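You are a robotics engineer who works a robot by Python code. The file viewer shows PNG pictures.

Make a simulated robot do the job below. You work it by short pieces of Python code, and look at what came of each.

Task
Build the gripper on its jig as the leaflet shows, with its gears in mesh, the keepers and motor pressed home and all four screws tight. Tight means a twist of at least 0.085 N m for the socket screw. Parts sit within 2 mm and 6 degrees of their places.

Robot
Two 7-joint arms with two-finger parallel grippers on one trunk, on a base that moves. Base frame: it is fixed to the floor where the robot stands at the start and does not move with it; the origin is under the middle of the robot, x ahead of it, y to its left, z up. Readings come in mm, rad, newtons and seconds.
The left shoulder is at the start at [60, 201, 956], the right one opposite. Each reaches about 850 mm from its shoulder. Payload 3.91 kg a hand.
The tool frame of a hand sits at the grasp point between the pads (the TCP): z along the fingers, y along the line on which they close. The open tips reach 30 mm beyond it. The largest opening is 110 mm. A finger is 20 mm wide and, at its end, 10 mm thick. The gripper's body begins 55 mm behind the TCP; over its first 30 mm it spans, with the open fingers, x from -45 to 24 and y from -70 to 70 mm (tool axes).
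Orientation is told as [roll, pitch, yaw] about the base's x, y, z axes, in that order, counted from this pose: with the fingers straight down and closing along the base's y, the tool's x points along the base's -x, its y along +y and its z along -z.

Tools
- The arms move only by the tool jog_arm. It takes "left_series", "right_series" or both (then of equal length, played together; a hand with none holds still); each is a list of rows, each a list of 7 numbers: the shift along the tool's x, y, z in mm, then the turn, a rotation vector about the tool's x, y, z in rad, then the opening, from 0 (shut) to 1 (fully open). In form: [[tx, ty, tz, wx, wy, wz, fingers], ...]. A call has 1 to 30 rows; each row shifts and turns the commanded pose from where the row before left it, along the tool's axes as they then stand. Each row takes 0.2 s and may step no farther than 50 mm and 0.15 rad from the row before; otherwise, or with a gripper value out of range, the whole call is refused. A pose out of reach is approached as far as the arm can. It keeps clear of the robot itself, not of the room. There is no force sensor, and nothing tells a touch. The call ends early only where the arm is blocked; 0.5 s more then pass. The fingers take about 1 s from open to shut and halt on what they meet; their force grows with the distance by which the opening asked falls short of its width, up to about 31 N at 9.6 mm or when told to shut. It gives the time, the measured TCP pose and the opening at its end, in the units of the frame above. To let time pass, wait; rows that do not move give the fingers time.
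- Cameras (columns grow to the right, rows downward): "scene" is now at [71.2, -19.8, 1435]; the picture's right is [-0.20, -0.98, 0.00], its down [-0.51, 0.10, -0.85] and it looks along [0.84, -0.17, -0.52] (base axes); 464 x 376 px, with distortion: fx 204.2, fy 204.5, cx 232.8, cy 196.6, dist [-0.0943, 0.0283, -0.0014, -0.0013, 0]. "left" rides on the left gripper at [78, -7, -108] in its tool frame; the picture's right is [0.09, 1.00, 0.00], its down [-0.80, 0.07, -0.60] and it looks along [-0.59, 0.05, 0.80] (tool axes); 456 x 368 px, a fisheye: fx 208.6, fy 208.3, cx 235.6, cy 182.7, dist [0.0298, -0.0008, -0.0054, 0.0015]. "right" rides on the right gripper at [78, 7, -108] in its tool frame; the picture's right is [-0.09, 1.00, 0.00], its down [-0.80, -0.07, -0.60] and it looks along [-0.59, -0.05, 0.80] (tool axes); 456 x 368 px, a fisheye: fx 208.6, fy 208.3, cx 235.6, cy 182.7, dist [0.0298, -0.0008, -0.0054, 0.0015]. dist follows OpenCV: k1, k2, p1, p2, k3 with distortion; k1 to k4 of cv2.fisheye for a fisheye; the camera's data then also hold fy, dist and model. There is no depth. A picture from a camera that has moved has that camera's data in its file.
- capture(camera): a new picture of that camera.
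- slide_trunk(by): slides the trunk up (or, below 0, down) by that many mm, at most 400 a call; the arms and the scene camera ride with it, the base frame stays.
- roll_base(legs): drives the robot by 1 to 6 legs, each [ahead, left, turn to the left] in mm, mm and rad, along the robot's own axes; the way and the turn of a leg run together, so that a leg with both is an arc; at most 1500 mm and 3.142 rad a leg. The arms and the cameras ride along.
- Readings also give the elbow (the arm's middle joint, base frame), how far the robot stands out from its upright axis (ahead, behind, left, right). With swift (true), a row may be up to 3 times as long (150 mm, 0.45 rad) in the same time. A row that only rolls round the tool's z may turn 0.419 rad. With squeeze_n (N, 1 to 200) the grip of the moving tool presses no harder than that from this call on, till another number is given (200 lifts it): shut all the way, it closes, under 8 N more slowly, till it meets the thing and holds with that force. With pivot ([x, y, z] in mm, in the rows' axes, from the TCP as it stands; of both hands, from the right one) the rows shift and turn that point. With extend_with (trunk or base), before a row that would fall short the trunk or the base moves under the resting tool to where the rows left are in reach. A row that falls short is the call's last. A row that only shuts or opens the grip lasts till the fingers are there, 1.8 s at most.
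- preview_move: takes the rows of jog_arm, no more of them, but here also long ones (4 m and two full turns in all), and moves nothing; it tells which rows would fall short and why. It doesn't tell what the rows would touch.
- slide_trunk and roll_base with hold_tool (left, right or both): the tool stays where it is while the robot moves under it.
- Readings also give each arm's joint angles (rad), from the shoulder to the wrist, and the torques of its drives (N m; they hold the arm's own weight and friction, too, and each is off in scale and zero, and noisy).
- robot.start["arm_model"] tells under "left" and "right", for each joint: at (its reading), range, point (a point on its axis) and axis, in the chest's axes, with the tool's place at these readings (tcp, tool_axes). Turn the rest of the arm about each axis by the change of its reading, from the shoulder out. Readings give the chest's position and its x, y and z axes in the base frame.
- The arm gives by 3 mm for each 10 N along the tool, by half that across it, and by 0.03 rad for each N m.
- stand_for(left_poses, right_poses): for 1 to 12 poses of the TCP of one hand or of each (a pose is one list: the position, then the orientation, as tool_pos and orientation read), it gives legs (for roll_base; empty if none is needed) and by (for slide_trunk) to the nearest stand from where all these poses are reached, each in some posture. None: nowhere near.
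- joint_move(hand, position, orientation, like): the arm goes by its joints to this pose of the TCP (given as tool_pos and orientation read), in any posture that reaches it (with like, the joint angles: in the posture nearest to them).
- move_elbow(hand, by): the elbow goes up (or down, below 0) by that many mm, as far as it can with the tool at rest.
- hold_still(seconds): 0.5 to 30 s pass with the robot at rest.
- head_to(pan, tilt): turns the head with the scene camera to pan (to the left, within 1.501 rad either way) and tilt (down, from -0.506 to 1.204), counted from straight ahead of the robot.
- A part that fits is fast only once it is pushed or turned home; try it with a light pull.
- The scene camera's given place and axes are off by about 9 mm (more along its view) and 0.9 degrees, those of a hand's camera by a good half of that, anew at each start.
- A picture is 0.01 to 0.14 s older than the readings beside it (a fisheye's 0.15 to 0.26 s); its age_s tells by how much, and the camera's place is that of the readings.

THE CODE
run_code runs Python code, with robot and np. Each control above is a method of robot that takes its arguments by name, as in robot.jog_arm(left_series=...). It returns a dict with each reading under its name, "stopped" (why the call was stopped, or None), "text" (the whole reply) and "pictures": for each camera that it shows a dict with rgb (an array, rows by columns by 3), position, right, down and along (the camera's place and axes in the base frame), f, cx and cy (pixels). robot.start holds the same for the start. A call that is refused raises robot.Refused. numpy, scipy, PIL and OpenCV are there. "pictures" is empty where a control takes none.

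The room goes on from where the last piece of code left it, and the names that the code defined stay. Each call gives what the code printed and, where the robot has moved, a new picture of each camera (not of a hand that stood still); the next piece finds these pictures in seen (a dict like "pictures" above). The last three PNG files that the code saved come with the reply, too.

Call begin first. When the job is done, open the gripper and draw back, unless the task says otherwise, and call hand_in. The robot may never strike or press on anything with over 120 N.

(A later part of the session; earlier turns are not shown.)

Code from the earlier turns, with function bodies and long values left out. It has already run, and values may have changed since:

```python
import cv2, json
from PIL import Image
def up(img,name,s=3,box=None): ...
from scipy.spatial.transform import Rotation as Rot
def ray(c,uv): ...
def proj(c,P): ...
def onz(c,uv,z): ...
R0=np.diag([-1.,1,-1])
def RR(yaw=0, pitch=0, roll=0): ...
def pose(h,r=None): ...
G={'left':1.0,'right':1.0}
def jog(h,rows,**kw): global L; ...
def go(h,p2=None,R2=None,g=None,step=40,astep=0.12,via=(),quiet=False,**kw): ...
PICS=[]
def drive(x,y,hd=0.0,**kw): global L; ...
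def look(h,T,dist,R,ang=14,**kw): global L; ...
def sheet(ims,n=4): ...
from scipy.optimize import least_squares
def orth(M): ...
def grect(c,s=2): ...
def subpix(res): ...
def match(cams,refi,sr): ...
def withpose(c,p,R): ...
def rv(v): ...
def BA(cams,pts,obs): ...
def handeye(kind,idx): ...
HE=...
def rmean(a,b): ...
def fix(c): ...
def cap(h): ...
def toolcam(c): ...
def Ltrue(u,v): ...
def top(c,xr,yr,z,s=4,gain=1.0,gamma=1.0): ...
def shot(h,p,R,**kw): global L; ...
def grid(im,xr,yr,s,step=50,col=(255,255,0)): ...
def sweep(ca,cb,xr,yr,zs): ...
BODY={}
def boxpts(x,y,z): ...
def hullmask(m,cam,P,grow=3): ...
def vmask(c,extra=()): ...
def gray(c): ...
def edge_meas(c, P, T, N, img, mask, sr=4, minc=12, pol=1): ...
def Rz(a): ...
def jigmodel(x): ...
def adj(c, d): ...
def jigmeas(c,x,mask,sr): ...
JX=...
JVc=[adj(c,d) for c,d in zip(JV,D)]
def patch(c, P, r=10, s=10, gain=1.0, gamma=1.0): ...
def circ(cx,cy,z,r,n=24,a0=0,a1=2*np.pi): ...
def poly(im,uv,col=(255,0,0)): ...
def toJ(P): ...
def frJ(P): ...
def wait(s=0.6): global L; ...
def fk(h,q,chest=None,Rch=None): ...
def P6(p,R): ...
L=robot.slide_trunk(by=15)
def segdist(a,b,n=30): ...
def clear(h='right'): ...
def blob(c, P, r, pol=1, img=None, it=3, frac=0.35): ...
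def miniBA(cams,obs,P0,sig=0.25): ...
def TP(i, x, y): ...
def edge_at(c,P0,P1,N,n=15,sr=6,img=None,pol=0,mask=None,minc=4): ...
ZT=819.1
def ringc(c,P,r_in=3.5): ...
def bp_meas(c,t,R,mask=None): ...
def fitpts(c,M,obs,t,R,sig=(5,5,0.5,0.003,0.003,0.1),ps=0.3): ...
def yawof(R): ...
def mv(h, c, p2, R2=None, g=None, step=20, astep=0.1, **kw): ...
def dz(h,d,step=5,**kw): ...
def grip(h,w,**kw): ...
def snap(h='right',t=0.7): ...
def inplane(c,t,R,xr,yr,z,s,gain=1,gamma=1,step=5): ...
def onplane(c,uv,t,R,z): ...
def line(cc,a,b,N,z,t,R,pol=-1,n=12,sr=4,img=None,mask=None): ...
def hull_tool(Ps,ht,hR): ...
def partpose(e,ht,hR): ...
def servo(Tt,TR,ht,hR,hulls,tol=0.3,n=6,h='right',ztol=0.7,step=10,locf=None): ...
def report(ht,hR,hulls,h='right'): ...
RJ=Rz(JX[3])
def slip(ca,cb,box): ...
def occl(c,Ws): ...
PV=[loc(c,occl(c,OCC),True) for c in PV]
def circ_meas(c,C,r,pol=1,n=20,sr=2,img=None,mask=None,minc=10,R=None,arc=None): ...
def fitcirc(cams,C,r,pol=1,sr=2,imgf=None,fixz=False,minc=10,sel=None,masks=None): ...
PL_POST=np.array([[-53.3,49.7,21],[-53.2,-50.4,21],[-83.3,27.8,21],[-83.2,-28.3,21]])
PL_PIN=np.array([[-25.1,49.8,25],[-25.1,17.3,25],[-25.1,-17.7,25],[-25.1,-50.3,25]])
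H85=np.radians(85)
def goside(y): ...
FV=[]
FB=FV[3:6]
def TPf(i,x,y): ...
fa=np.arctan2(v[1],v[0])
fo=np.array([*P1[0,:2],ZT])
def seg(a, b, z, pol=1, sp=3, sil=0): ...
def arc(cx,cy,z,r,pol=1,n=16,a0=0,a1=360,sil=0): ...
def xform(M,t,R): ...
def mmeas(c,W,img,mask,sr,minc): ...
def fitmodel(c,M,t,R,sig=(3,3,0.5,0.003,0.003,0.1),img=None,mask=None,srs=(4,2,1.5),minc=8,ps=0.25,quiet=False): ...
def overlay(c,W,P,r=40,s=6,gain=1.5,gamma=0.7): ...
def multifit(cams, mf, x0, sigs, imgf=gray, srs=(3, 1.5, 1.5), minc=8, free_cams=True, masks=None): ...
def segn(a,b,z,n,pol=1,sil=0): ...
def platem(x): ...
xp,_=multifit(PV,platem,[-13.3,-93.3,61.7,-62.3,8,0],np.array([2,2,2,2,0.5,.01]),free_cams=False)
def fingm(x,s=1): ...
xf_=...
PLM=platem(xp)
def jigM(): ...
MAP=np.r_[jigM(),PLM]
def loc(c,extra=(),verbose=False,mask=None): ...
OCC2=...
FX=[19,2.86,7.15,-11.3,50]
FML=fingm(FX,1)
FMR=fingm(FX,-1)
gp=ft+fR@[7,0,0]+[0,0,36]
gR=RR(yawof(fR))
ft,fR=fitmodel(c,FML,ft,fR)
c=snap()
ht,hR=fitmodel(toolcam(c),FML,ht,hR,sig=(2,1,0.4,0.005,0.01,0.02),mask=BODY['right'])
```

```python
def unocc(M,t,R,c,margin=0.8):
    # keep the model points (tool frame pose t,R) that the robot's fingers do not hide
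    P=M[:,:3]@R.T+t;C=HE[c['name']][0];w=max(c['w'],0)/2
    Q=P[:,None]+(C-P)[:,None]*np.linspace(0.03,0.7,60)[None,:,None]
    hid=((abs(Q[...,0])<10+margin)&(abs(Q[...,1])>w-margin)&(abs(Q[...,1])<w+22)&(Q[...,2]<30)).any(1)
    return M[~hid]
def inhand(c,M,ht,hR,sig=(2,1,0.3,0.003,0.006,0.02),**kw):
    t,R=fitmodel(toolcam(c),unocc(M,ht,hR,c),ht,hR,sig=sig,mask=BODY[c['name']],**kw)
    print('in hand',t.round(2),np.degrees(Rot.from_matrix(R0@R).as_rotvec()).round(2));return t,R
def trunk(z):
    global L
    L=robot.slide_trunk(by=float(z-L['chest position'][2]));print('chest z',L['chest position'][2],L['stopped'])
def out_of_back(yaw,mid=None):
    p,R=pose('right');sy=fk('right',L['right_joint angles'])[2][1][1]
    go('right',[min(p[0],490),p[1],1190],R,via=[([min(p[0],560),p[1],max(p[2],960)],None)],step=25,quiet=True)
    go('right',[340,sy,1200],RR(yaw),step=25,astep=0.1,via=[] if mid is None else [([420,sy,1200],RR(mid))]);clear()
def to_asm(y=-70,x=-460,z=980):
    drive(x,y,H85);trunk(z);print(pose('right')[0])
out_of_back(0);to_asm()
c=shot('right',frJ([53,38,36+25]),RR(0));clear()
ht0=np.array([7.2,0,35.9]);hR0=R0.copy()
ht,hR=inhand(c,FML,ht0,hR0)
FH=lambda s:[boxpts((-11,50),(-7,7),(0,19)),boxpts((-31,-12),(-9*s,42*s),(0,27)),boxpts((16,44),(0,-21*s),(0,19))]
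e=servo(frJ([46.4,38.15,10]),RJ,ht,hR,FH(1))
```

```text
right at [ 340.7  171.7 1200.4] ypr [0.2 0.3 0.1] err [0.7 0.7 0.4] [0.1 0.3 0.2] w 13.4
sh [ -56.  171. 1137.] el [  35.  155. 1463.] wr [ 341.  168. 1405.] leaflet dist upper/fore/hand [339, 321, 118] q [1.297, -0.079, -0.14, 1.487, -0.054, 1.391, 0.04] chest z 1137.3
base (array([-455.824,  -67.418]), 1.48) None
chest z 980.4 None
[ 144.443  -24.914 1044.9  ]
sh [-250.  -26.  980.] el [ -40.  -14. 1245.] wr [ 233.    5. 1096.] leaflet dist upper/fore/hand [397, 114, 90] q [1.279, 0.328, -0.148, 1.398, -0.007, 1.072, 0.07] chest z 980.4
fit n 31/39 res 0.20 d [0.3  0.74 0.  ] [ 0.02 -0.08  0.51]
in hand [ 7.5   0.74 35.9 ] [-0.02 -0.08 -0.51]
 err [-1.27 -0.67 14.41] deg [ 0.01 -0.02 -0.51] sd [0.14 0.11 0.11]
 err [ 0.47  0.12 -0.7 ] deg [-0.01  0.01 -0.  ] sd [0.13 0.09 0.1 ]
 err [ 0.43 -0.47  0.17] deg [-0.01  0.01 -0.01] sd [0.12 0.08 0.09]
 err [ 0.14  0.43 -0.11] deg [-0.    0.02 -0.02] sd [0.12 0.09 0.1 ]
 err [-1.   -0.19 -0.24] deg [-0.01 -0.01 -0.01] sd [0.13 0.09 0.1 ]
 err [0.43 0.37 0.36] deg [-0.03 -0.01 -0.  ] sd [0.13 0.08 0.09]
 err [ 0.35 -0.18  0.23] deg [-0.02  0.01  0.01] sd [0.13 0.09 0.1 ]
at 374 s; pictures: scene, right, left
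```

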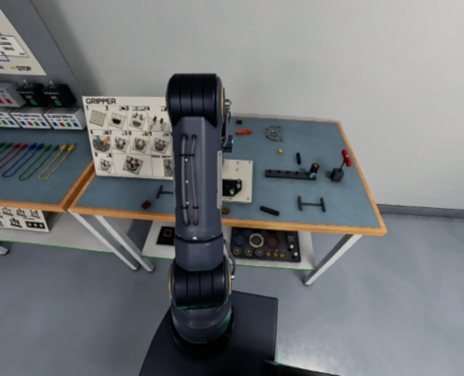

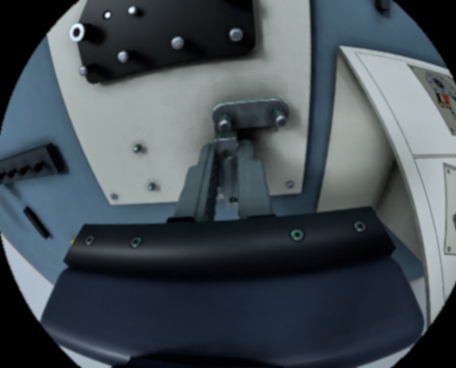

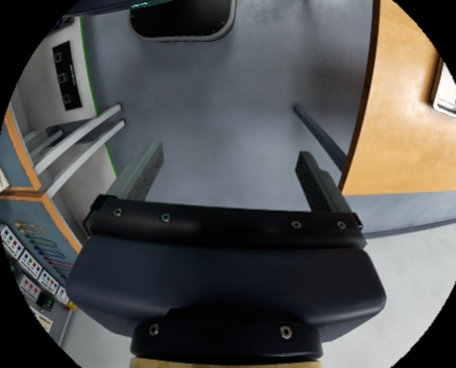

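```python
cands=[k for k in PICS if k['name']=='right' and k['w']<14 and k['tp'][0]>500];cb=cands[-1]
ht,hR=inhand(cb,FML,ht0,hR0)
print(slip(cb,e,(214,98,292,134)))
Image.fromarray(np.hstack([overlay(toolcam(k),xform(unocc(FML,ht,hR,k),ht,hR),ht+hR@[10,0,19],50,6,g_,0.7) for k,g_ in((cb,1),(e,1.5))])).save('a.png')
# jig pins from the side silhouettes
def sil_fit(cams,P,r=2.5):
    rows=[]
    for c in cams:
        d=P-c['position'];hd=d[:2]/np.linalg.norm(d[:2])
        if np.linalg.norm(d[:2])/abs(d[2])<0.45 or np.linalg.norm(d)>290: continue
        n=np.array([-hd[1],hd[0],0]);o=[]
        for s in(1,-1):
            Q=np.array([P+s*r*n+[0,0,z] for z in(1.5,2.5,3.5)])
            I,E,nn,C=edge_meas(c,Q,np.tile([0,0,1.],(3,1)),np.tile(s*n,(3,1)),gray(c),vmask(c),2,8,-1)
            if len(I)<2: break
            dd=ray(c,E);tt=((P-c['position'])[:2]@hd)/(dd[:,:2]@hd);o.append(np.mean((c['position']+dd*tt[:,None]-P)@n))
        if len(o)==2: rows.append([n[0],n[1],(o[0]+o[1])/2,(o[0]-o[1])/2])
    rows=np.array(rows);k=abs(rows[:,3]-np.median(rows[:,3]))<0.35
    x=np.linalg.lstsq(rows[k,:2],rows[k,2],rcond=None)[0]
    return toJ(P+[*x,0]).round(2),k.sum(),np.median(rows[:,3]).round(2),(rows[k,:2]@x-rows[k,2]).std().round(2)
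for p in[(46.4,38.15),(46.4,-38.15),(86.4,38.15),(86.4,-38.15)]: print(sil_fit(JVc+PV,frJ([*p,0])))
for p in[(-60,32),(-60,-32)]: print(sil_fit(JVc,frJ([*p,0])))
```

```text
fit n 39/39 res 0.16 d [-0.36  0.39  0.15] [0.01 0.44 0.13]
in hand [ 6.84  0.39 36.05] [-0.01  0.44 -0.13]
None
(array([47.04, 38.01,  0.  ]), np.int64(11), np.float64(3.11), np.float64(0.16))
(array([ 46.66, -37.95,   0.  ]), np.int64(11), np.float64(3.14), np.float64(0.12))
(array([87.23, 38.11,  0.  ]), np.int64(6), np.float64(3.14), np.float64(0.08))
(array([ 86.79, -37.94,   0.  ]), np.int64(11), np.float64(3.15), np.float64(0.09))
(array([-58.88,  32.07,   0.  ]), np.int64(4), np.float64(2.97), np.float64(0.01))
(array([-60.49, -31.66,   0.  ]), np.int64(2), np.float64(2.96), np.float64(0.0))
at 374 s; pictures: a.png
```

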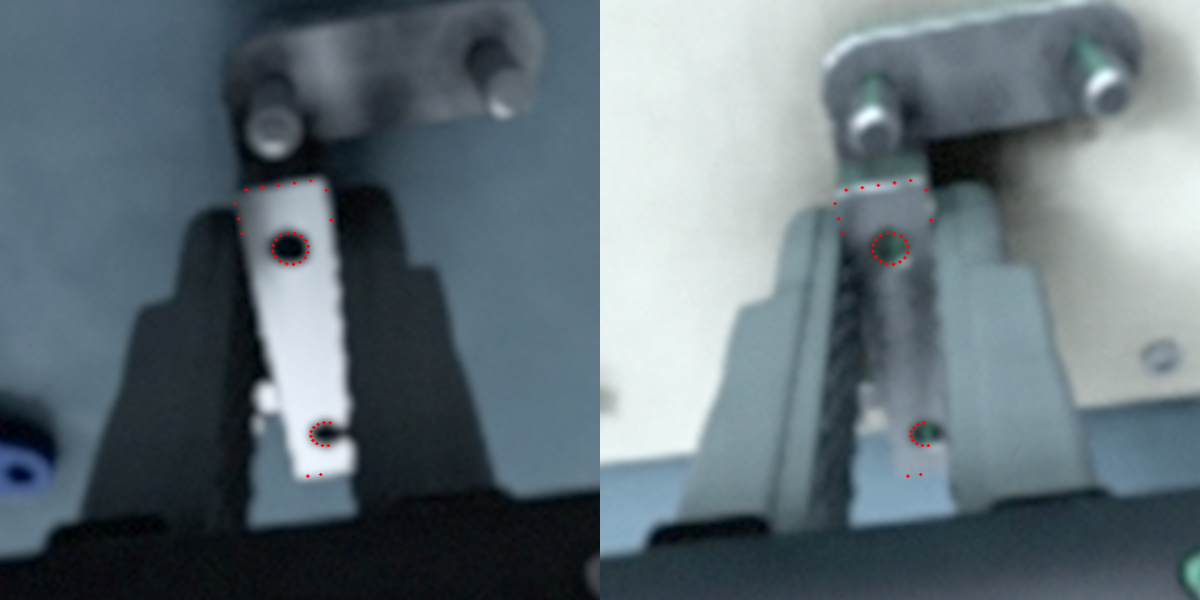

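```python
def lower(Tt,TR,ht,hR,hulls,zs,e,h='right',gain=0.5,watch=None,maxlag=1.8):
    # zs: heights above the seat; stops when the part lags behind the command
    t,R=partpose(e,ht,hR);zc=t[2]-Tt[2];ref=e
    for z in zs:
        t,R=partpose(e,ht,hR);d=np.r_[-(t-Tt)[:2]*gain,z-zc];zc=z
        n=max(1,int(np.ceil(abs(d[2])/1.5)))
        jog(h,[[*(e['tR'].T@d/n).tolist(),0,0,0,G[h]]]*n)
        c=snap(h);e=loc(c,hull_tool(hulls,ht,hR));t,R=partpose(e,ht,hR)
        print(' cmd z %.1f'%z,'err',(t-Tt).round(2),'deg',np.degrees(Rot.from_matrix(R@TR.T).as_rotvec()).round(2),'' if watch is None else [slip(ref,e,b) for b in watch],'w',L[h+'_width'])
        if t[2]-Tt[2]-z>maxlag: print(' LAGS');break
    return e
Tt=frJ([46.85,38.0,0])
e=servo(Tt+[0,0,9],RJ,ht,hR,FH(1),tol=0.35,n=3)
e=lower(Tt,RJ,ht,hR,FH(1),[6,4,2,0],e,watch=[(272,110,290,130),(216,116,232,132)])
```

```text
err [ 0.59 -0.39  1.08] deg [-0.01  0.53  0.38] sd [0.13 0.09 0.1 ]
 err [-0.01 -0.4  -0.57] deg [ 0.03  0.07 -0.12] sd [0.12 0.08 0.09]
 err [-0.2   0.07  0.27] deg [ 0.02  0.06 -0.12] sd [0.13 0.08 0.09]
 cmd z 6.0 err [-0.38 -0.05  6.04] deg [ 0.02  0.05 -0.11] [array([ 0.01, -0.02,  0.99]), array([0.  , 0.02, 1.  ])] w 13.4
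 cmd z 4.0 err [0.32 0.28 3.98] deg [ 0.01  0.05 -0.12] [array([-0.02, -0.12,  0.98]), array([ 0.04, -0.1 ,  0.99])] w 13.4
 cmd z 2.0 err [ 0.43 -0.17  1.78] deg [ 0.11  0.03 -0.07] [array([ 0.05, -0.09,  0.97]), array([0.06, 0.01, 1.  ])] w 13.4
 cmd z 0.0 err [ 0.37 -0.16 -0.07] deg [ 0.05  0.03 -0.08] [array([ 0.06, -0.13,  0.95]), array([0.04, 0.02, 1.  ])] w 13.4
at 383 s; pictures: scene, right
```

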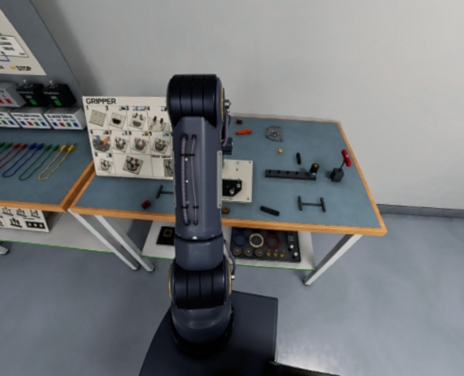

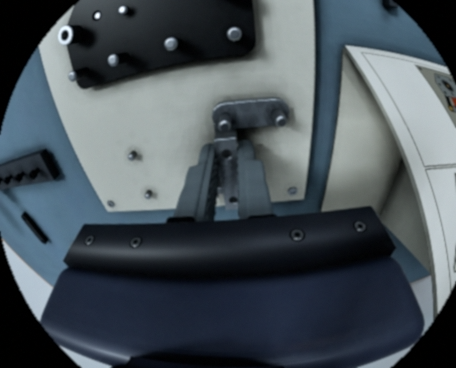

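```python
dz('right',-1);e=report(ht,hR,FH(1))
grip('right',30);dz('right',45,step=10);e=loc(snap(),verbose=True)
t,R=fitmodel(e,FML,Tt,RJ,sig=(2,2,2,.01,.01,.05));print(toJ(t),yawof(R))
def from_asm(y):
    p,R=pose('right');sy=fk('right',L['right_joint angles'])[2][1][1]
    go('right',[140,min(sy,-35),1035],RR(0),via=[([p[0],min(p[1],-20),max(p[2],950)],None)],quiet=True)
    trunk(1138);goside(y);clear()
from_asm(270)
go('right',[500,310,1170],RR(0),quiet=True);go('right',[520,310,1020],RR(0,-5),quiet=True)
c=shot('right',[570,315,900],RR(24,-3));clear()
Image.fromarray(grid(top(c,(520,640),(260,390),838,5,1.6,0.7),(520,640),(260,390),5,10)).save('a.png')
```

```text
part in jig [47.16 37.92 -0.34] rot [ 0.13  0.12 -0.11] w 13.4
width 29.4
loc n 103 res 0.051 d [-0.33  0.08  0.    0.06  0.39  0.18] sd [0.16 0.12 0.11]
fit n 63/66 res 0.10 d [-0.79  0.01  1.13] [ 0.02  0.43 -0.03]
[46.055 38.014  1.134] 0.002091904457836676
chest z 1136.9 None
base (array([-321.951,  270.552]), 1.479) None
base (array([-258.735,  270.012]), 1.481) None
sh [ -55.  308. 1137.] el [  32.  292. 1463.] wr [ 337.  296. 1400.] leaflet dist upper/fore/hand [339, 315, 112] q [1.325, -0.091, -0.14, 1.518, -0.051, 1.368, 0.014] chest z 1137.1
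sh [ -55.  308. 1137.] el [ 272.  309. 1224.] wr [ 560.  309. 1104.] leaflet dist upper/fore/hand [143, 113, 252] q [1.454, 0.962, -0.052, 0.654, 0.033, 1.133, -0.428] chest z 1137.0
at 402 s; pictures: scene, right, left, a.png
```

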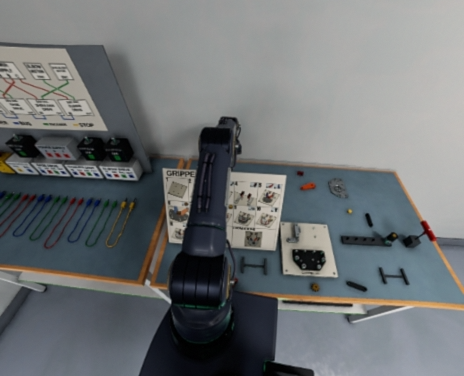

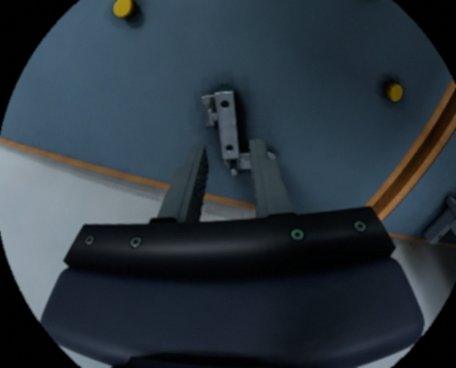

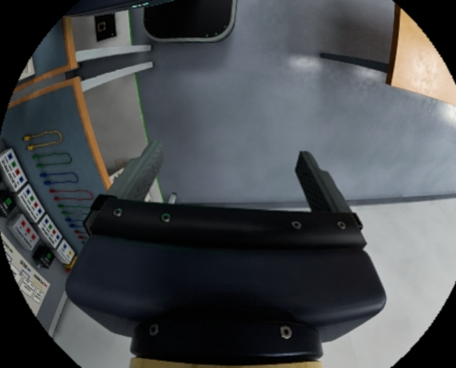

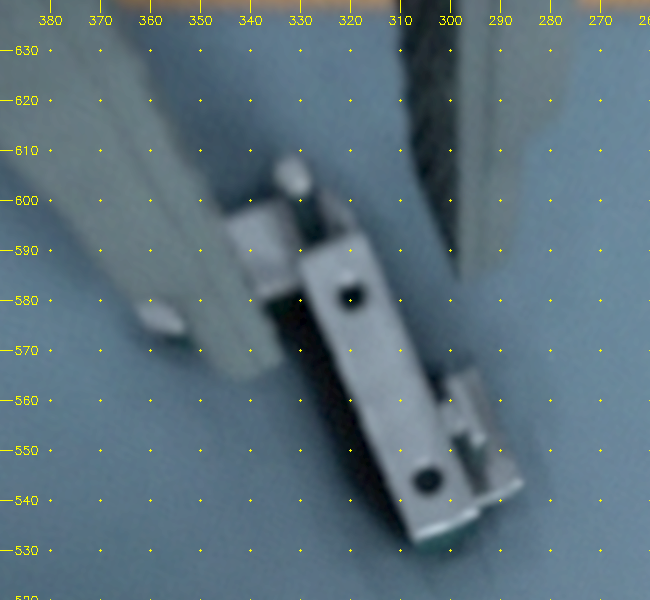

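```python
ft=np.array([580.8,319.8,ZT]);fR=Rz(np.radians(-157.4))
ft,fR=fitmodel(c,FMR,ft,fR)
gR=RR(yawof(fR)+180);gp=ft+fR@[7,0,0]+[0,0,36]
mv('right',c,gp+[0,0,22],gR,g=36/110,step=10);c=snap();ft,fR=fitmodel(c,FMR,ft,fR)
gp=ft+fR@[7,0,0]+[0,0,36];gR=RR(yawof(fR)+180)
mv('right',c,gp,gR,step=8);c=snap();clear();ft,fR=fitmodel(c,FMR,ft,fR)
ht=c['tR'].T@(ft-c['tp']);hR=c['tR'].T@fR;print(ht)
grip('right',0);dz('right',30);cb=snap()
ht[1]=0.3
ht,hR=inhand(cb,FMR,ht,hR)
Image.fromarray(overlay(toolcam(cb),xform(unocc(FMR,ht,hR,cb),ht,hR),ht+hR@[15,0,19],45)).save('a.png')
```

```text
fit n 66/66 res 0.14 d [-0.19 -0.01  0.01] [-0.01  0.04 -0.09]
fit n 66/66 res 0.13 d [ 1.68 -0.07  0.62] [-0.01  0.02  0.23]
sh [ -55.  308. 1137.] el [ 282.  314. 1170.] wr [ 574.  316. 1061.] leaflet dist upper/fore/hand [88, 69, 266] q [1.447, 1.124, -0.066, 0.456, 0.026, 1.213, -0.391] chest z 1137.0
fit n 66/66 res 0.14 d [ 0.13 -0.07  1.25] [-0.02  0.03 -0.06]
[-7.653 -0.23  35.59 ]
width 13.6
fit n 48/51 res 0.25 d [ 0.25  0.3  -0.07] [ 0.    0.08 -0.46]
in hand [-7.41  0.6  35.52] [  -0.41    0.19 -179.65]
at 409 s; pictures: scene, right, a.png
```

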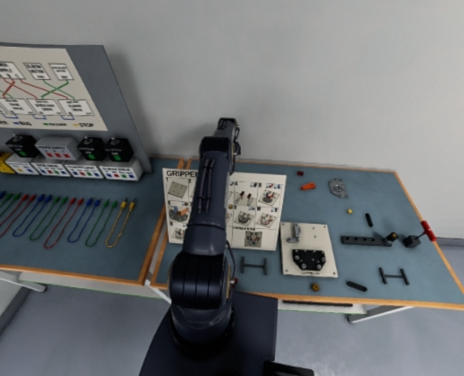

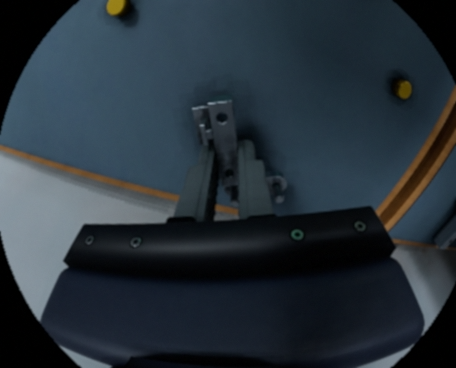

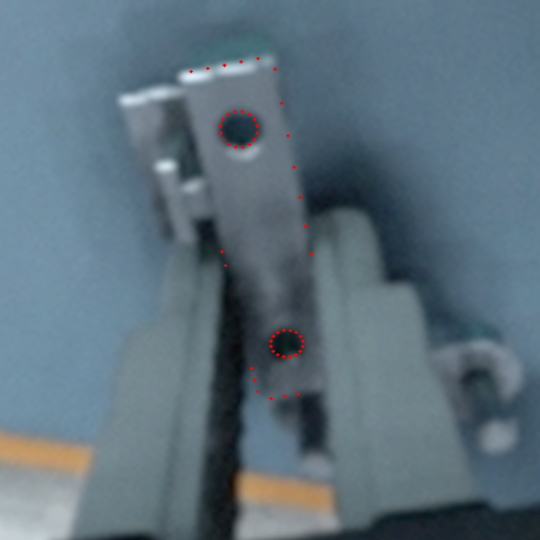

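```python
out_of_back(60)
to_asm(y=-330,x=-430)
go('right',[200,-170,1000],RR(120),quiet=True)
c=shot('right',frJ([54,-38,36+25]),RR(180));clear()
for k in(cb,c):
    for z0 in (35.5,37.3):
        t,R=inhand(k,FMR,np.array([-7.4,0.3,z0]),RR(180).T,sig=(2,1,0.5,0.002,0.004,0.01))
Image.fromarray(overlay(toolcam(c),xform(unocc(FMR,ht,hR,cb),ht,hR),ht+hR@[15,0,19],45)).save('a.png')
```

```text
right at [ 338.6  307.1 1200.4] ypr [59.8  0.1  0.2] err [-1.4 -0.6  0.4] [ 0.   0.2 -0.2] w 13.6
sh [ -55.  308. 1136.] el [  34.  293. 1462.] wr [ 341.  306. 1405.] leaflet dist upper/fore/hand [338, 321, 118] q [1.363, -0.082, -0.075, 1.489, -0.051, 1.393, -1.007] chest z 1136.2
base (array([-435.94 , -332.612]), 1.469) None
chest z 984.1 None
[ 166.892 -291.271 1045.3  ]
sh [-228. -292.  981.] el [   8. -248. 1220.] wr [ 234.  -70. 1099.] leaflet dist upper/fore/hand [474, 180, 165] q [1.114, 0.459, 0.248, 1.26, -0.351, 1.171, -2.475] chest z 981.2
fit n 48/51 res 0.25 d [-0.1   0.25  0.03] [ 0.    0.08 -0.34]
in hand [-7.5   0.55 35.53] [  -0.13   -0.   -179.66]
fit n 48/51 res 0.26 d [-0.15  0.24 -1.67] [ 0.    0.05 -0.34]
in hand [-7.55  0.54 35.63] [  -0.08   -0.   -179.66]
fit n 43/51 res 0.32 d [-1.    0.3   0.97] [-0.01  0.01  0.83]
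in hand [-8.4   0.6  36.47] [  0.01  -0.01 179.17]
fit n 43/51 res 0.27 d [-1.3   0.22 -0.23] [-0.01 -0.06  0.92]
in hand [-8.7   0.52 37.07] [ -0.09  -0.01 179.08]
at 425 s; pictures: scene, right, left, a.png
```

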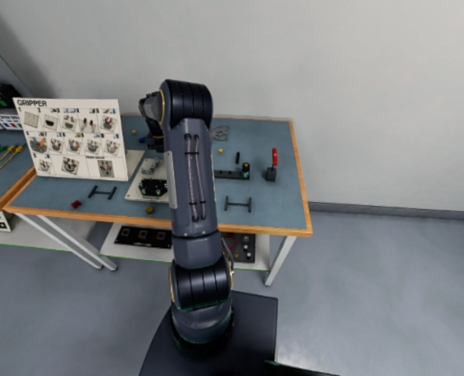

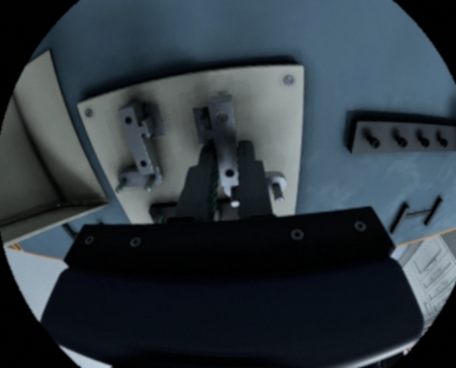

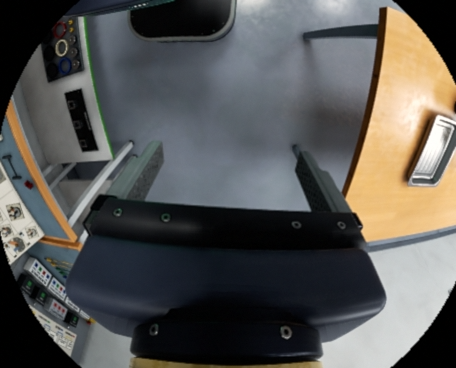

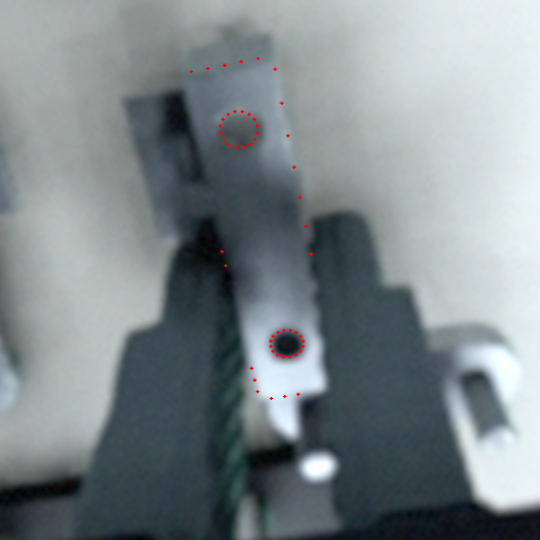

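```python
ht=np.array([-7.7,0.45,35.9]);hR=RR(180).T
OCC2+=[frJ(P+[46.9,38,0]) for P in FH(1)]
Tt=frJ([46.9,-38.0,0])
e=servo(Tt+[0,0,9],RJ,ht,hR,FH(-1),tol=0.35,n=3)
e=lower(Tt,RJ,ht,hR,FH(-1),[6,4,2,0,-1],e,watch=[(222,166,238,181),(228,198,243,210)])
```

```text
err [-0.84  0.09 16.17] deg [ 0.06 -0.08  0.02] sd [0.07 0.13 0.13]
 err [-0.11 -0.14 -0.54] deg [ 0.05 -0.11  0.03] sd [0.07 0.13 0.13]
 cmd z 6.0 err [0.8 0.2 6.5] deg [ 0.05 -0.09  0.01] [array([-0.08,  0.01,  1.  ]), array([-0.06,  0.08,  0.99])] w 13.6
 cmd z 4.0 err [ 0.29 -0.01  4.53] deg [ 0.04 -0.2   0.01] [array([-0.08,  0.01,  1.  ]), array([-0.11,  0.15,  0.98])] w 13.6
 cmd z 2.0 err [0.28 0.04 3.3 ] deg [-0.1  -0.32  0.02] [array([-0.06,  0.  ,  1.  ]), array([-0.13,  0.21,  0.96])] w 13.6
 cmd z 0.0 err [0.29 0.01 1.01] deg [-0.08 -0.31  0.04] [array([-0.07,  0.01,  1.  ]), array([-0.15,  0.35,  0.91])] w 13.6
 cmd z -1.0 err [ 0.33 -0.04  0.  ] deg [-0.02 -0.29  0.04] [array([-0.07,  0.03,  1.  ]), array([-0.17,  0.38,  0.88])] w 13.6
at 434 s; pictures: scene, right
```

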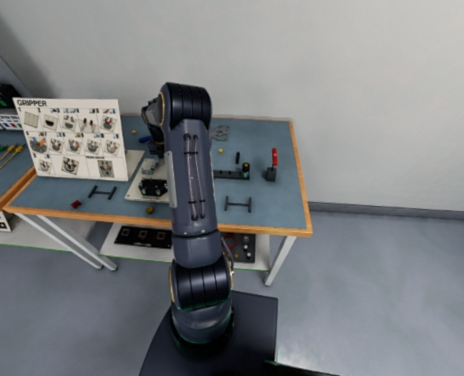

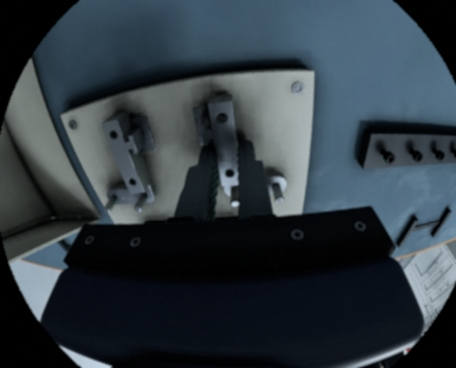

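```python
dz('right',-1.5);e=report(ht,hR,FH(-1))
grip('right',30);dz('right',45,step=10);G['right']=1
OCC2+=[frJ(P+[46.9,-38,0]) for P in FH(-1)]
QV=[]
for T,d,R in [((245,-40,850),170,RR(180,0,0)),((235,-30,850),170,RR(90,0,0)),((235,-30,850),190,RR(90,-25,0)),((240,-35,850),170,RR(45,0,0)),((250,-35,850),170,RR(0,0,0)),((235,-35,850),190,RR(0,-25,0)),((230,-50,850),175,RR(-60,0,0))]:
    look('right',T,d,R);QV.append(loc(cap('right'),verbose=True));print(QV[-1]['tp'].round(0),L['right_joint angles'])
Image.fromarray(sheet([inplane(c,JX[:3],RJ,(5,105),(-85,85),19,3.5,1.5,0.7,10) for c in QV[:2]+QV[3:]],3)).save('a.png')
```

```text
part in jig [ 47.23 -37.98  -0.04] rot [-0.02 -0.12  0.02] w 13.6
width 29.6
loc n 93 res 0.052 d [-0.33  0.53  0.67  0.14  0.43 -0.14] sd [0.11 0.17 0.08]
[215. -27. 913.] [1.009, 0.463, 0.253, 1.216, -0.374, 1.237, -2.379]
loc n 110 res 0.067 d [-0.15  0.01 -0.72  0.66 -0.16  0.4 ] sd [0.13 0.15 0.13]
[248.   1. 913.] [0.82, 0.585, -0.038, 0.979, -0.215, 1.312, -0.915]
loc n 99 res 0.062 d [0.29 0.57 0.58 0.33 0.67 0.43] sd [0.18 0.3  0.15]
[247. -41. 935.] [1.168, 0.372, 0.127, 1.283, 0.227, 1.028, -1.307]
loc n 98 res 0.046 d [-0.4   0.4   0.41  0.17  0.2  -1.1 ] sd [0.13 0.14 0.11]
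[271. -22. 914.] [0.81, 0.604, -0.182, 0.93, -0.103, 1.321, -0.241]
loc n 89 res 0.041 d [-0.1   0.2   0.24  0.3   0.6  -0.29] sd [0.16 0.16 0.11]
[281. -49. 913.] [0.815, 0.602, -0.286, 0.93, -0.017, 1.332, 0.445]
loc n 91 res 0.072 d [-0.69  0.44 -0.09  0.25 -0.52  0.06] sd [0.15 0.16 0.07]
[222. -48. 937.] [0.393, 0.276, -0.48, 1.569, -0.524, 0.761, 0.935]
loc n 116 res 0.057 d [-0.45 -0.61  0.47 -1.21 -0.17 -0.69] sd [0.13 0.21 0.1 ]
[234. -82. 916.] [0.628, 0.44, -0.531, 1.257, 0.066, 1.185, 1.428]
at 454 s; pictures: scene, right, a.png
```

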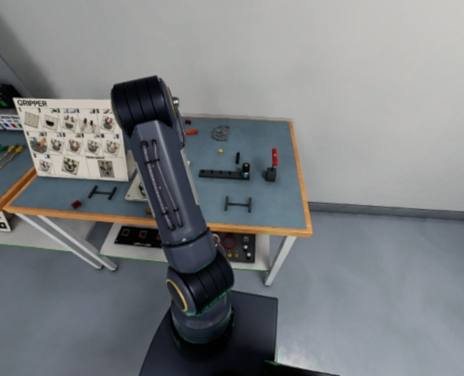

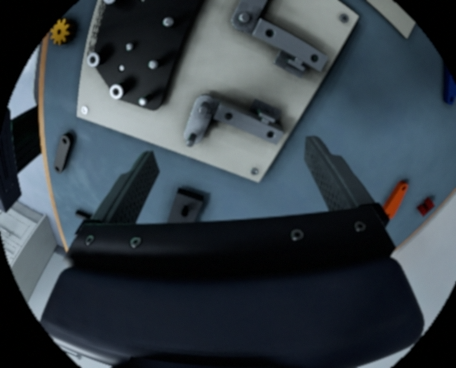

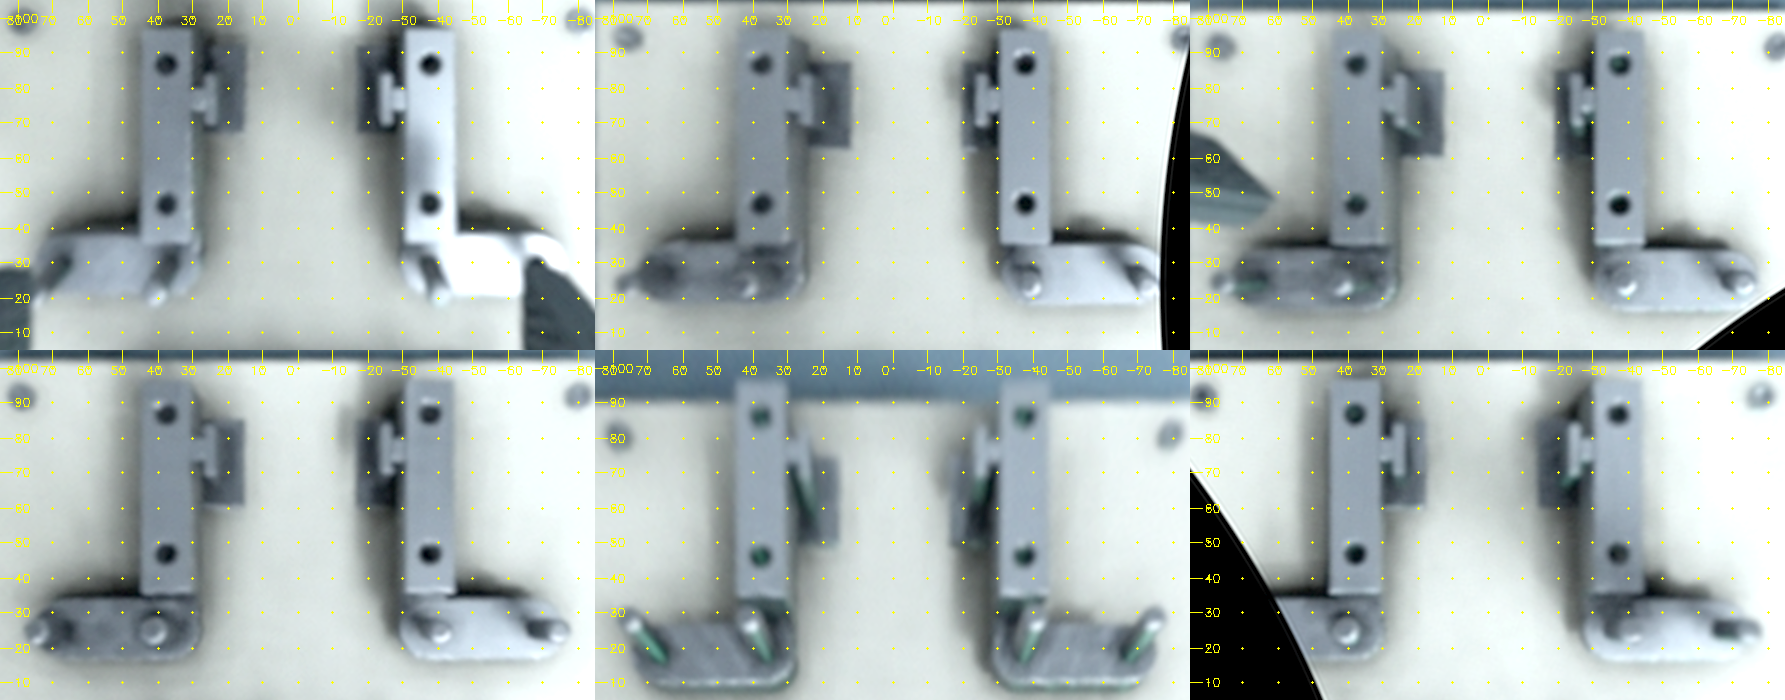

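```python
FP={}
for s in(1,-1):
    x,_=multifit(QV,lambda x:xform(fingm([x[3],*FX[1:]],s),frJ([x[0],x[1],0]),Rz(JX[3]+x[2])),[46.9,38*s,0,19],np.array([2,2,.03,2]),free_cams=False,srs=(2,1.5));print(s,x);FP[s]=x
def sil_fit(cams,P,r=4,zs=(0,2,4),minslope=0.3):
    rows=[]
    for c in cams:
        d=P-c['position'];hd=d[:2]/np.linalg.norm(d[:2])
        if np.linalg.norm(d[:2])/abs(d[2])<minslope or np.linalg.norm(d)>290: continue
        n=np.array([-hd[1],hd[0],0]);o=[]
        for s in(1,-1):
            Q=np.array([P+s*r*n+[0,0,z] for z in zs])
            I,E,nn,C=edge_meas(c,Q,np.tile([0,0,1.],(3,1)),np.tile(s*n,(3,1)),gray(c),vmask(c),1.5,5,0)
            if len(I)<2: break
            dd=ray(c,E);tt=((P-c['position'])[:2]@hd)/(dd[:,:2]@hd);o.append(np.mean((c['position']+dd*tt[:,None]-P)@n))
        if len(o)==2: rows.append([n[0],n[1],(o[0]+o[1])/2,(o[0]-o[1])/2])
    return np.array(rows).round(2)
ims=[]
for y in(70.3,37.8,-37.8,-70.3):
    for i in(0,1,2,4,5,6):
        im,to,_=patch(QV[i],frJ([24.8,y,20]),14,9,1.3,0.7)
        for z,r in((8,4),(26,4)): poly(im,to(circ(*frJ([24.8,y,z]),r)))
        ims.append(im)
Image.fromarray(sheet(ims,6)).save('a.png')
ims=[]
for s in(1,-1):
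    for i in(0,1,4,6):
        ims.append(inplane(QV[i],JX[:3],RJ,(62,92),(14,36) if s>0 else(-36,-14),19,14,1.5,0.7,2))
Image.fromarray(sheet(ims,4)).save('b.png')
```

```text
multi n [66, 55, 63, 49, 62, 66, 65] res 0.18145649594942428
1 [46.76  37.648  0.003 18.289]
multi n [65, 64, 58, 59, 63, 64, 63] res 0.18612673100765975
-1 [ 46.735 -37.779   0.003  18.427]
at 454 s; pictures: a.png, b.png
```

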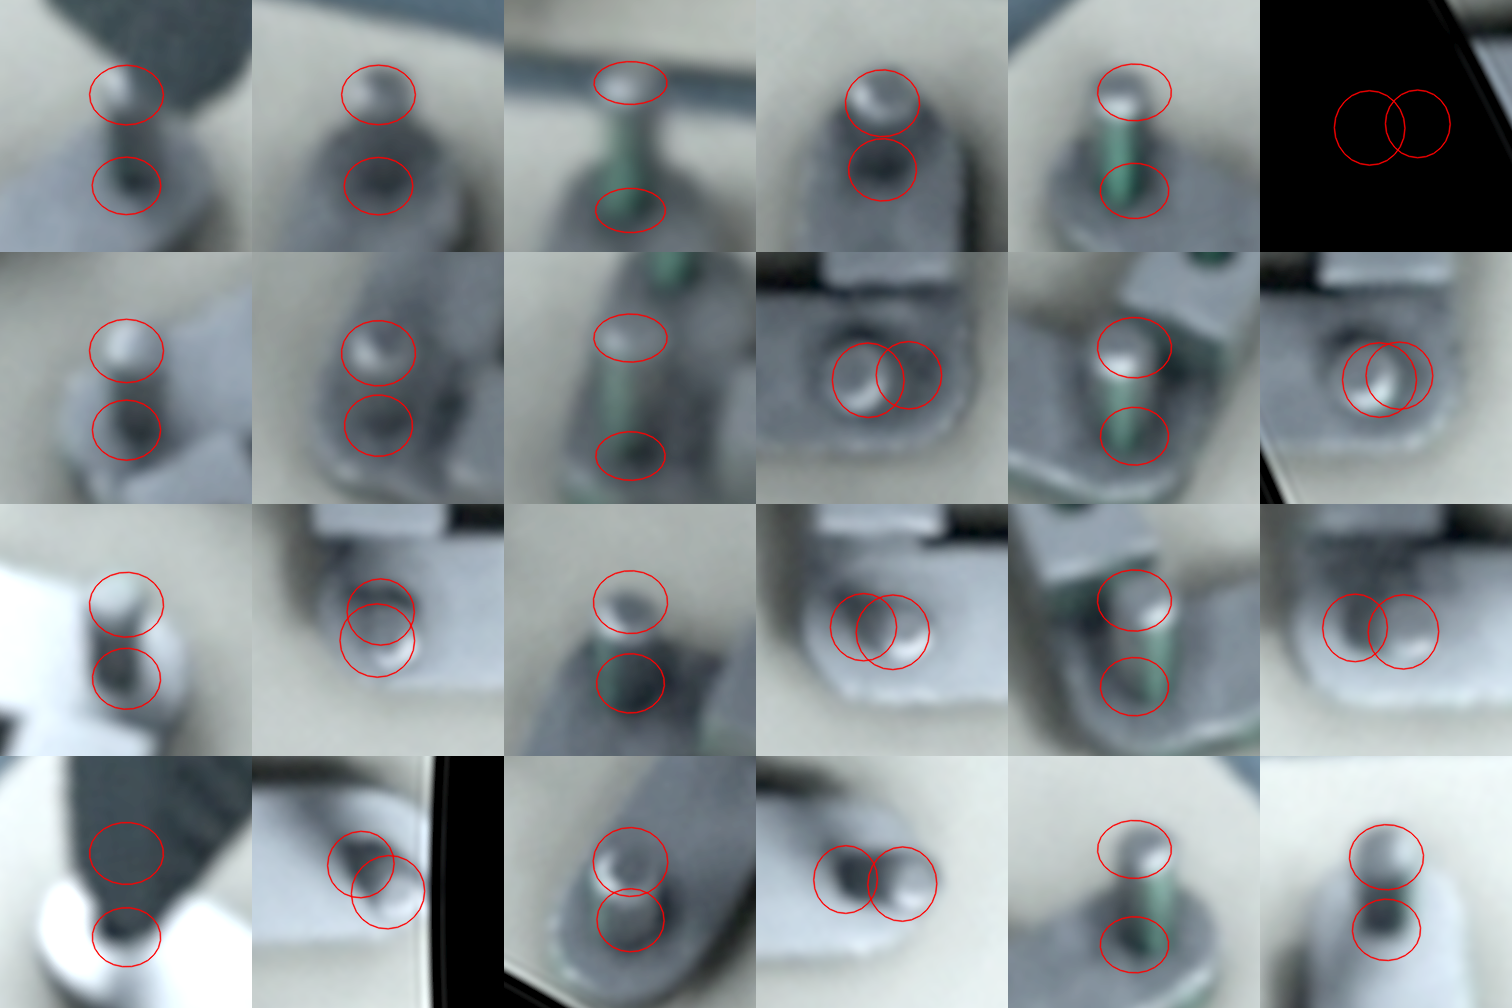

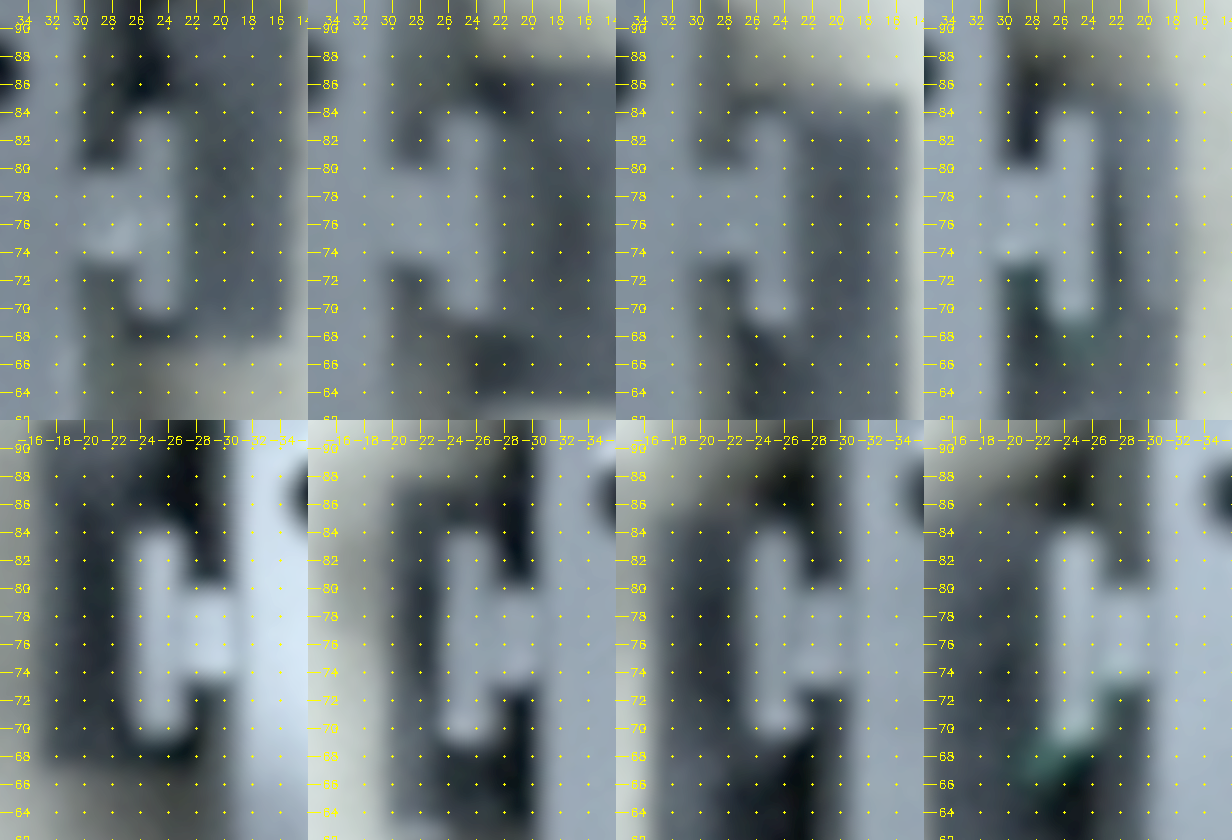

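```python
go('right',[180,-200,1035],RR(0),quiet=True);trunk(1138);goside(-100);clear()
go('right',[500,-60,1050],RR(0,-5),quiet=True)
RV=[]
RV.append(shot('right',[595,-50,890],RR(0,-15,0)));clear()
RV.append(shot('right',[585,-25,885],RR(60,-10,0)));clear()
RV.append(shot('right',[585,-70,885],RR(-60,-10,0)));clear()
Image.fromarray(sheet([grid(top(c,(565,630),(-80,-20),832,9,2,0.6),(565,630),(-80,-20),9,10) for c in RV],3)).save('a.png')
```

```text
chest z 1136.9 None
base (array([-320.165,  -98.292]), 1.49) None
base (array([-260.166, -101.878]), 1.495) None
sh [ -55.  -54. 1136.] el [  61.  -63. 1454.] wr [ 350.   41. 1398.] leaflet dist upper/fore/hand [370, 319, 127] q [0.693, 0.002, -0.456, 1.428, -0.143, 1.389, 0.337] chest z 1136.2
sh [ -56.  -55. 1136.] el [ 267.  -11. 1228.] wr [ 543.  -52. 1088.] leaflet dist upper/fore/hand [182, 160, 276] q [1.318, 0.955, -0.45, 0.789, 0.442, 0.845, -0.175] chest z 1136.3
sh [ -56.  -55. 1136.] el [ 276.  -44. 1199.] wr [ 567.  -58. 1087.] leaflet dist upper/fore/hand [182, 170, 300] q [1.443, 1.035, -0.19, 0.56, 0.326, 1.127, -1.161] chest z 1136.3
sh [ -56.  -55. 1136.] el [ 274.    1. 1186.] wr [ 567.  -40. 1086.] leaflet dist upper/fore/hand [142, 132, 291] q [1.295, 1.084, -0.663, 0.56, 0.442, 1.143, 0.965] chest z 1136.3
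at 474 s; pictures: scene, right, left, a.png
```

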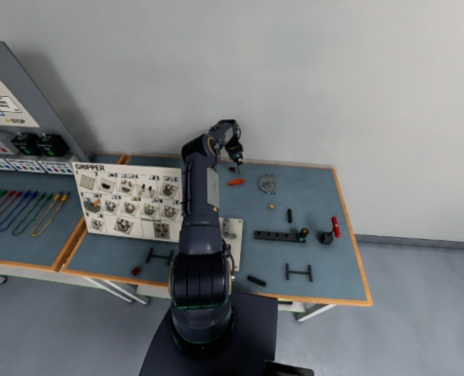

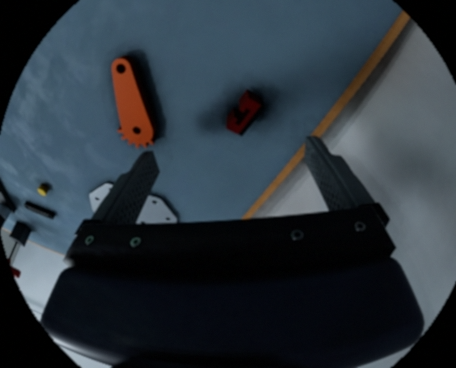

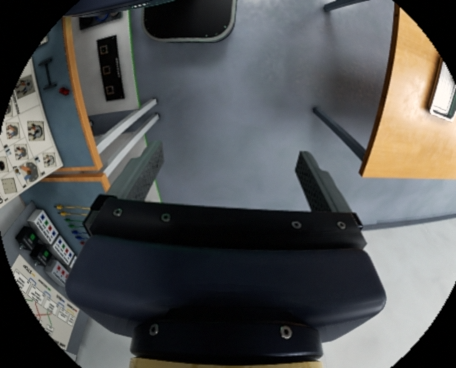

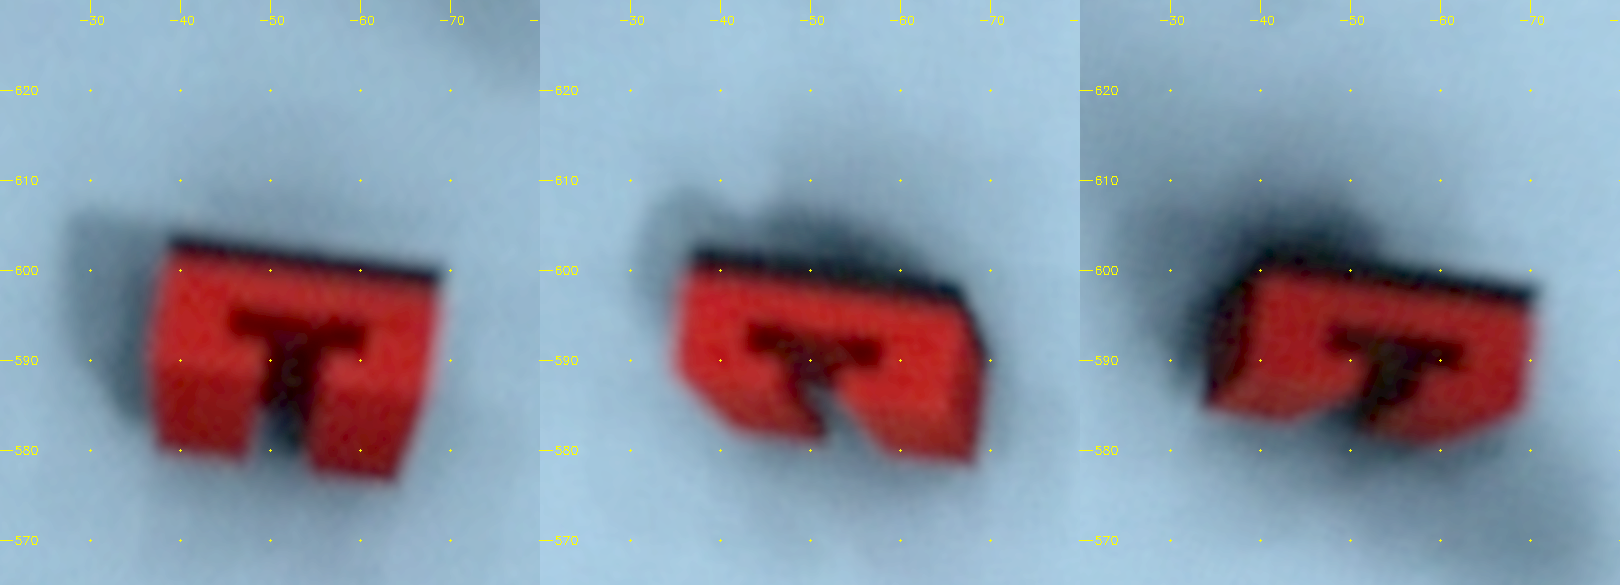

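```python
def red(c):
    r=c['rgb'].astype(np.float32);return r[...,0]-0.8*r[...,1]
def padm(x):
    z,hl,dr,h0,h1,hw,nw=x
    return np.r_[segn((dr,-hl+2),(dr,hl-2),z,10,1),segn((dr-1.5,hl),(1.5,hl),z,5,1),segn((1.5,-hl),(dr-1.5,-hl),z,5,1),segn((0,hl-1.5),(0,nw+1.5),z,4,1),segn((0,-nw-1.5),(0,-hl+1.5),z,4,1),
      segn((h1,-hw+1),(h1,hw-1),z,6,-1),segn((h0,hw-1),(h0,nw+1),z,2,-1),segn((h0,-nw-1),(h0,-hw+1),z,2,-1),segn((h1-1.3,hw),(h0+1.3,hw),z,2,-1),segn((h0+1.3,-hw),(h1-1.3,-hw),z,2,-1),segn((h0-1.2,nw),(1,nw),z,2,-1),segn((1,-nw),(h0-1.2,-nw),z,2,-1)]
xq,RVc=multifit(RV,lambda x:xform(padm(x[3:]),np.array([x[0],x[1],ZT]),Rz(x[2])),[586.5,-52,np.radians(-7.5),16,15,12,3.5,7.5,7.7,3.7],np.array([2,2,.05,2,1,1,1,1,1,1]),imgf=red,minc=4);print(xq)
PM=padm(xq[3:]);pt=np.array([*xq[:2],ZT]);pR=Rz(xq[2])
Image.fromarray(sheet([overlay(c,xform(PM,pt,pR),pt+pR@[6,0,14],24,12,2,0.6) for c in RVc],3)).save('a.png')
```

```text
multi n [46, 44, 44] res 0.11014001099288054
[584.349 -51.686  -0.137  17.835  15.085  11.403   3.765   7.229   7.246   3.191]
at 474 s; pictures: a.png
```

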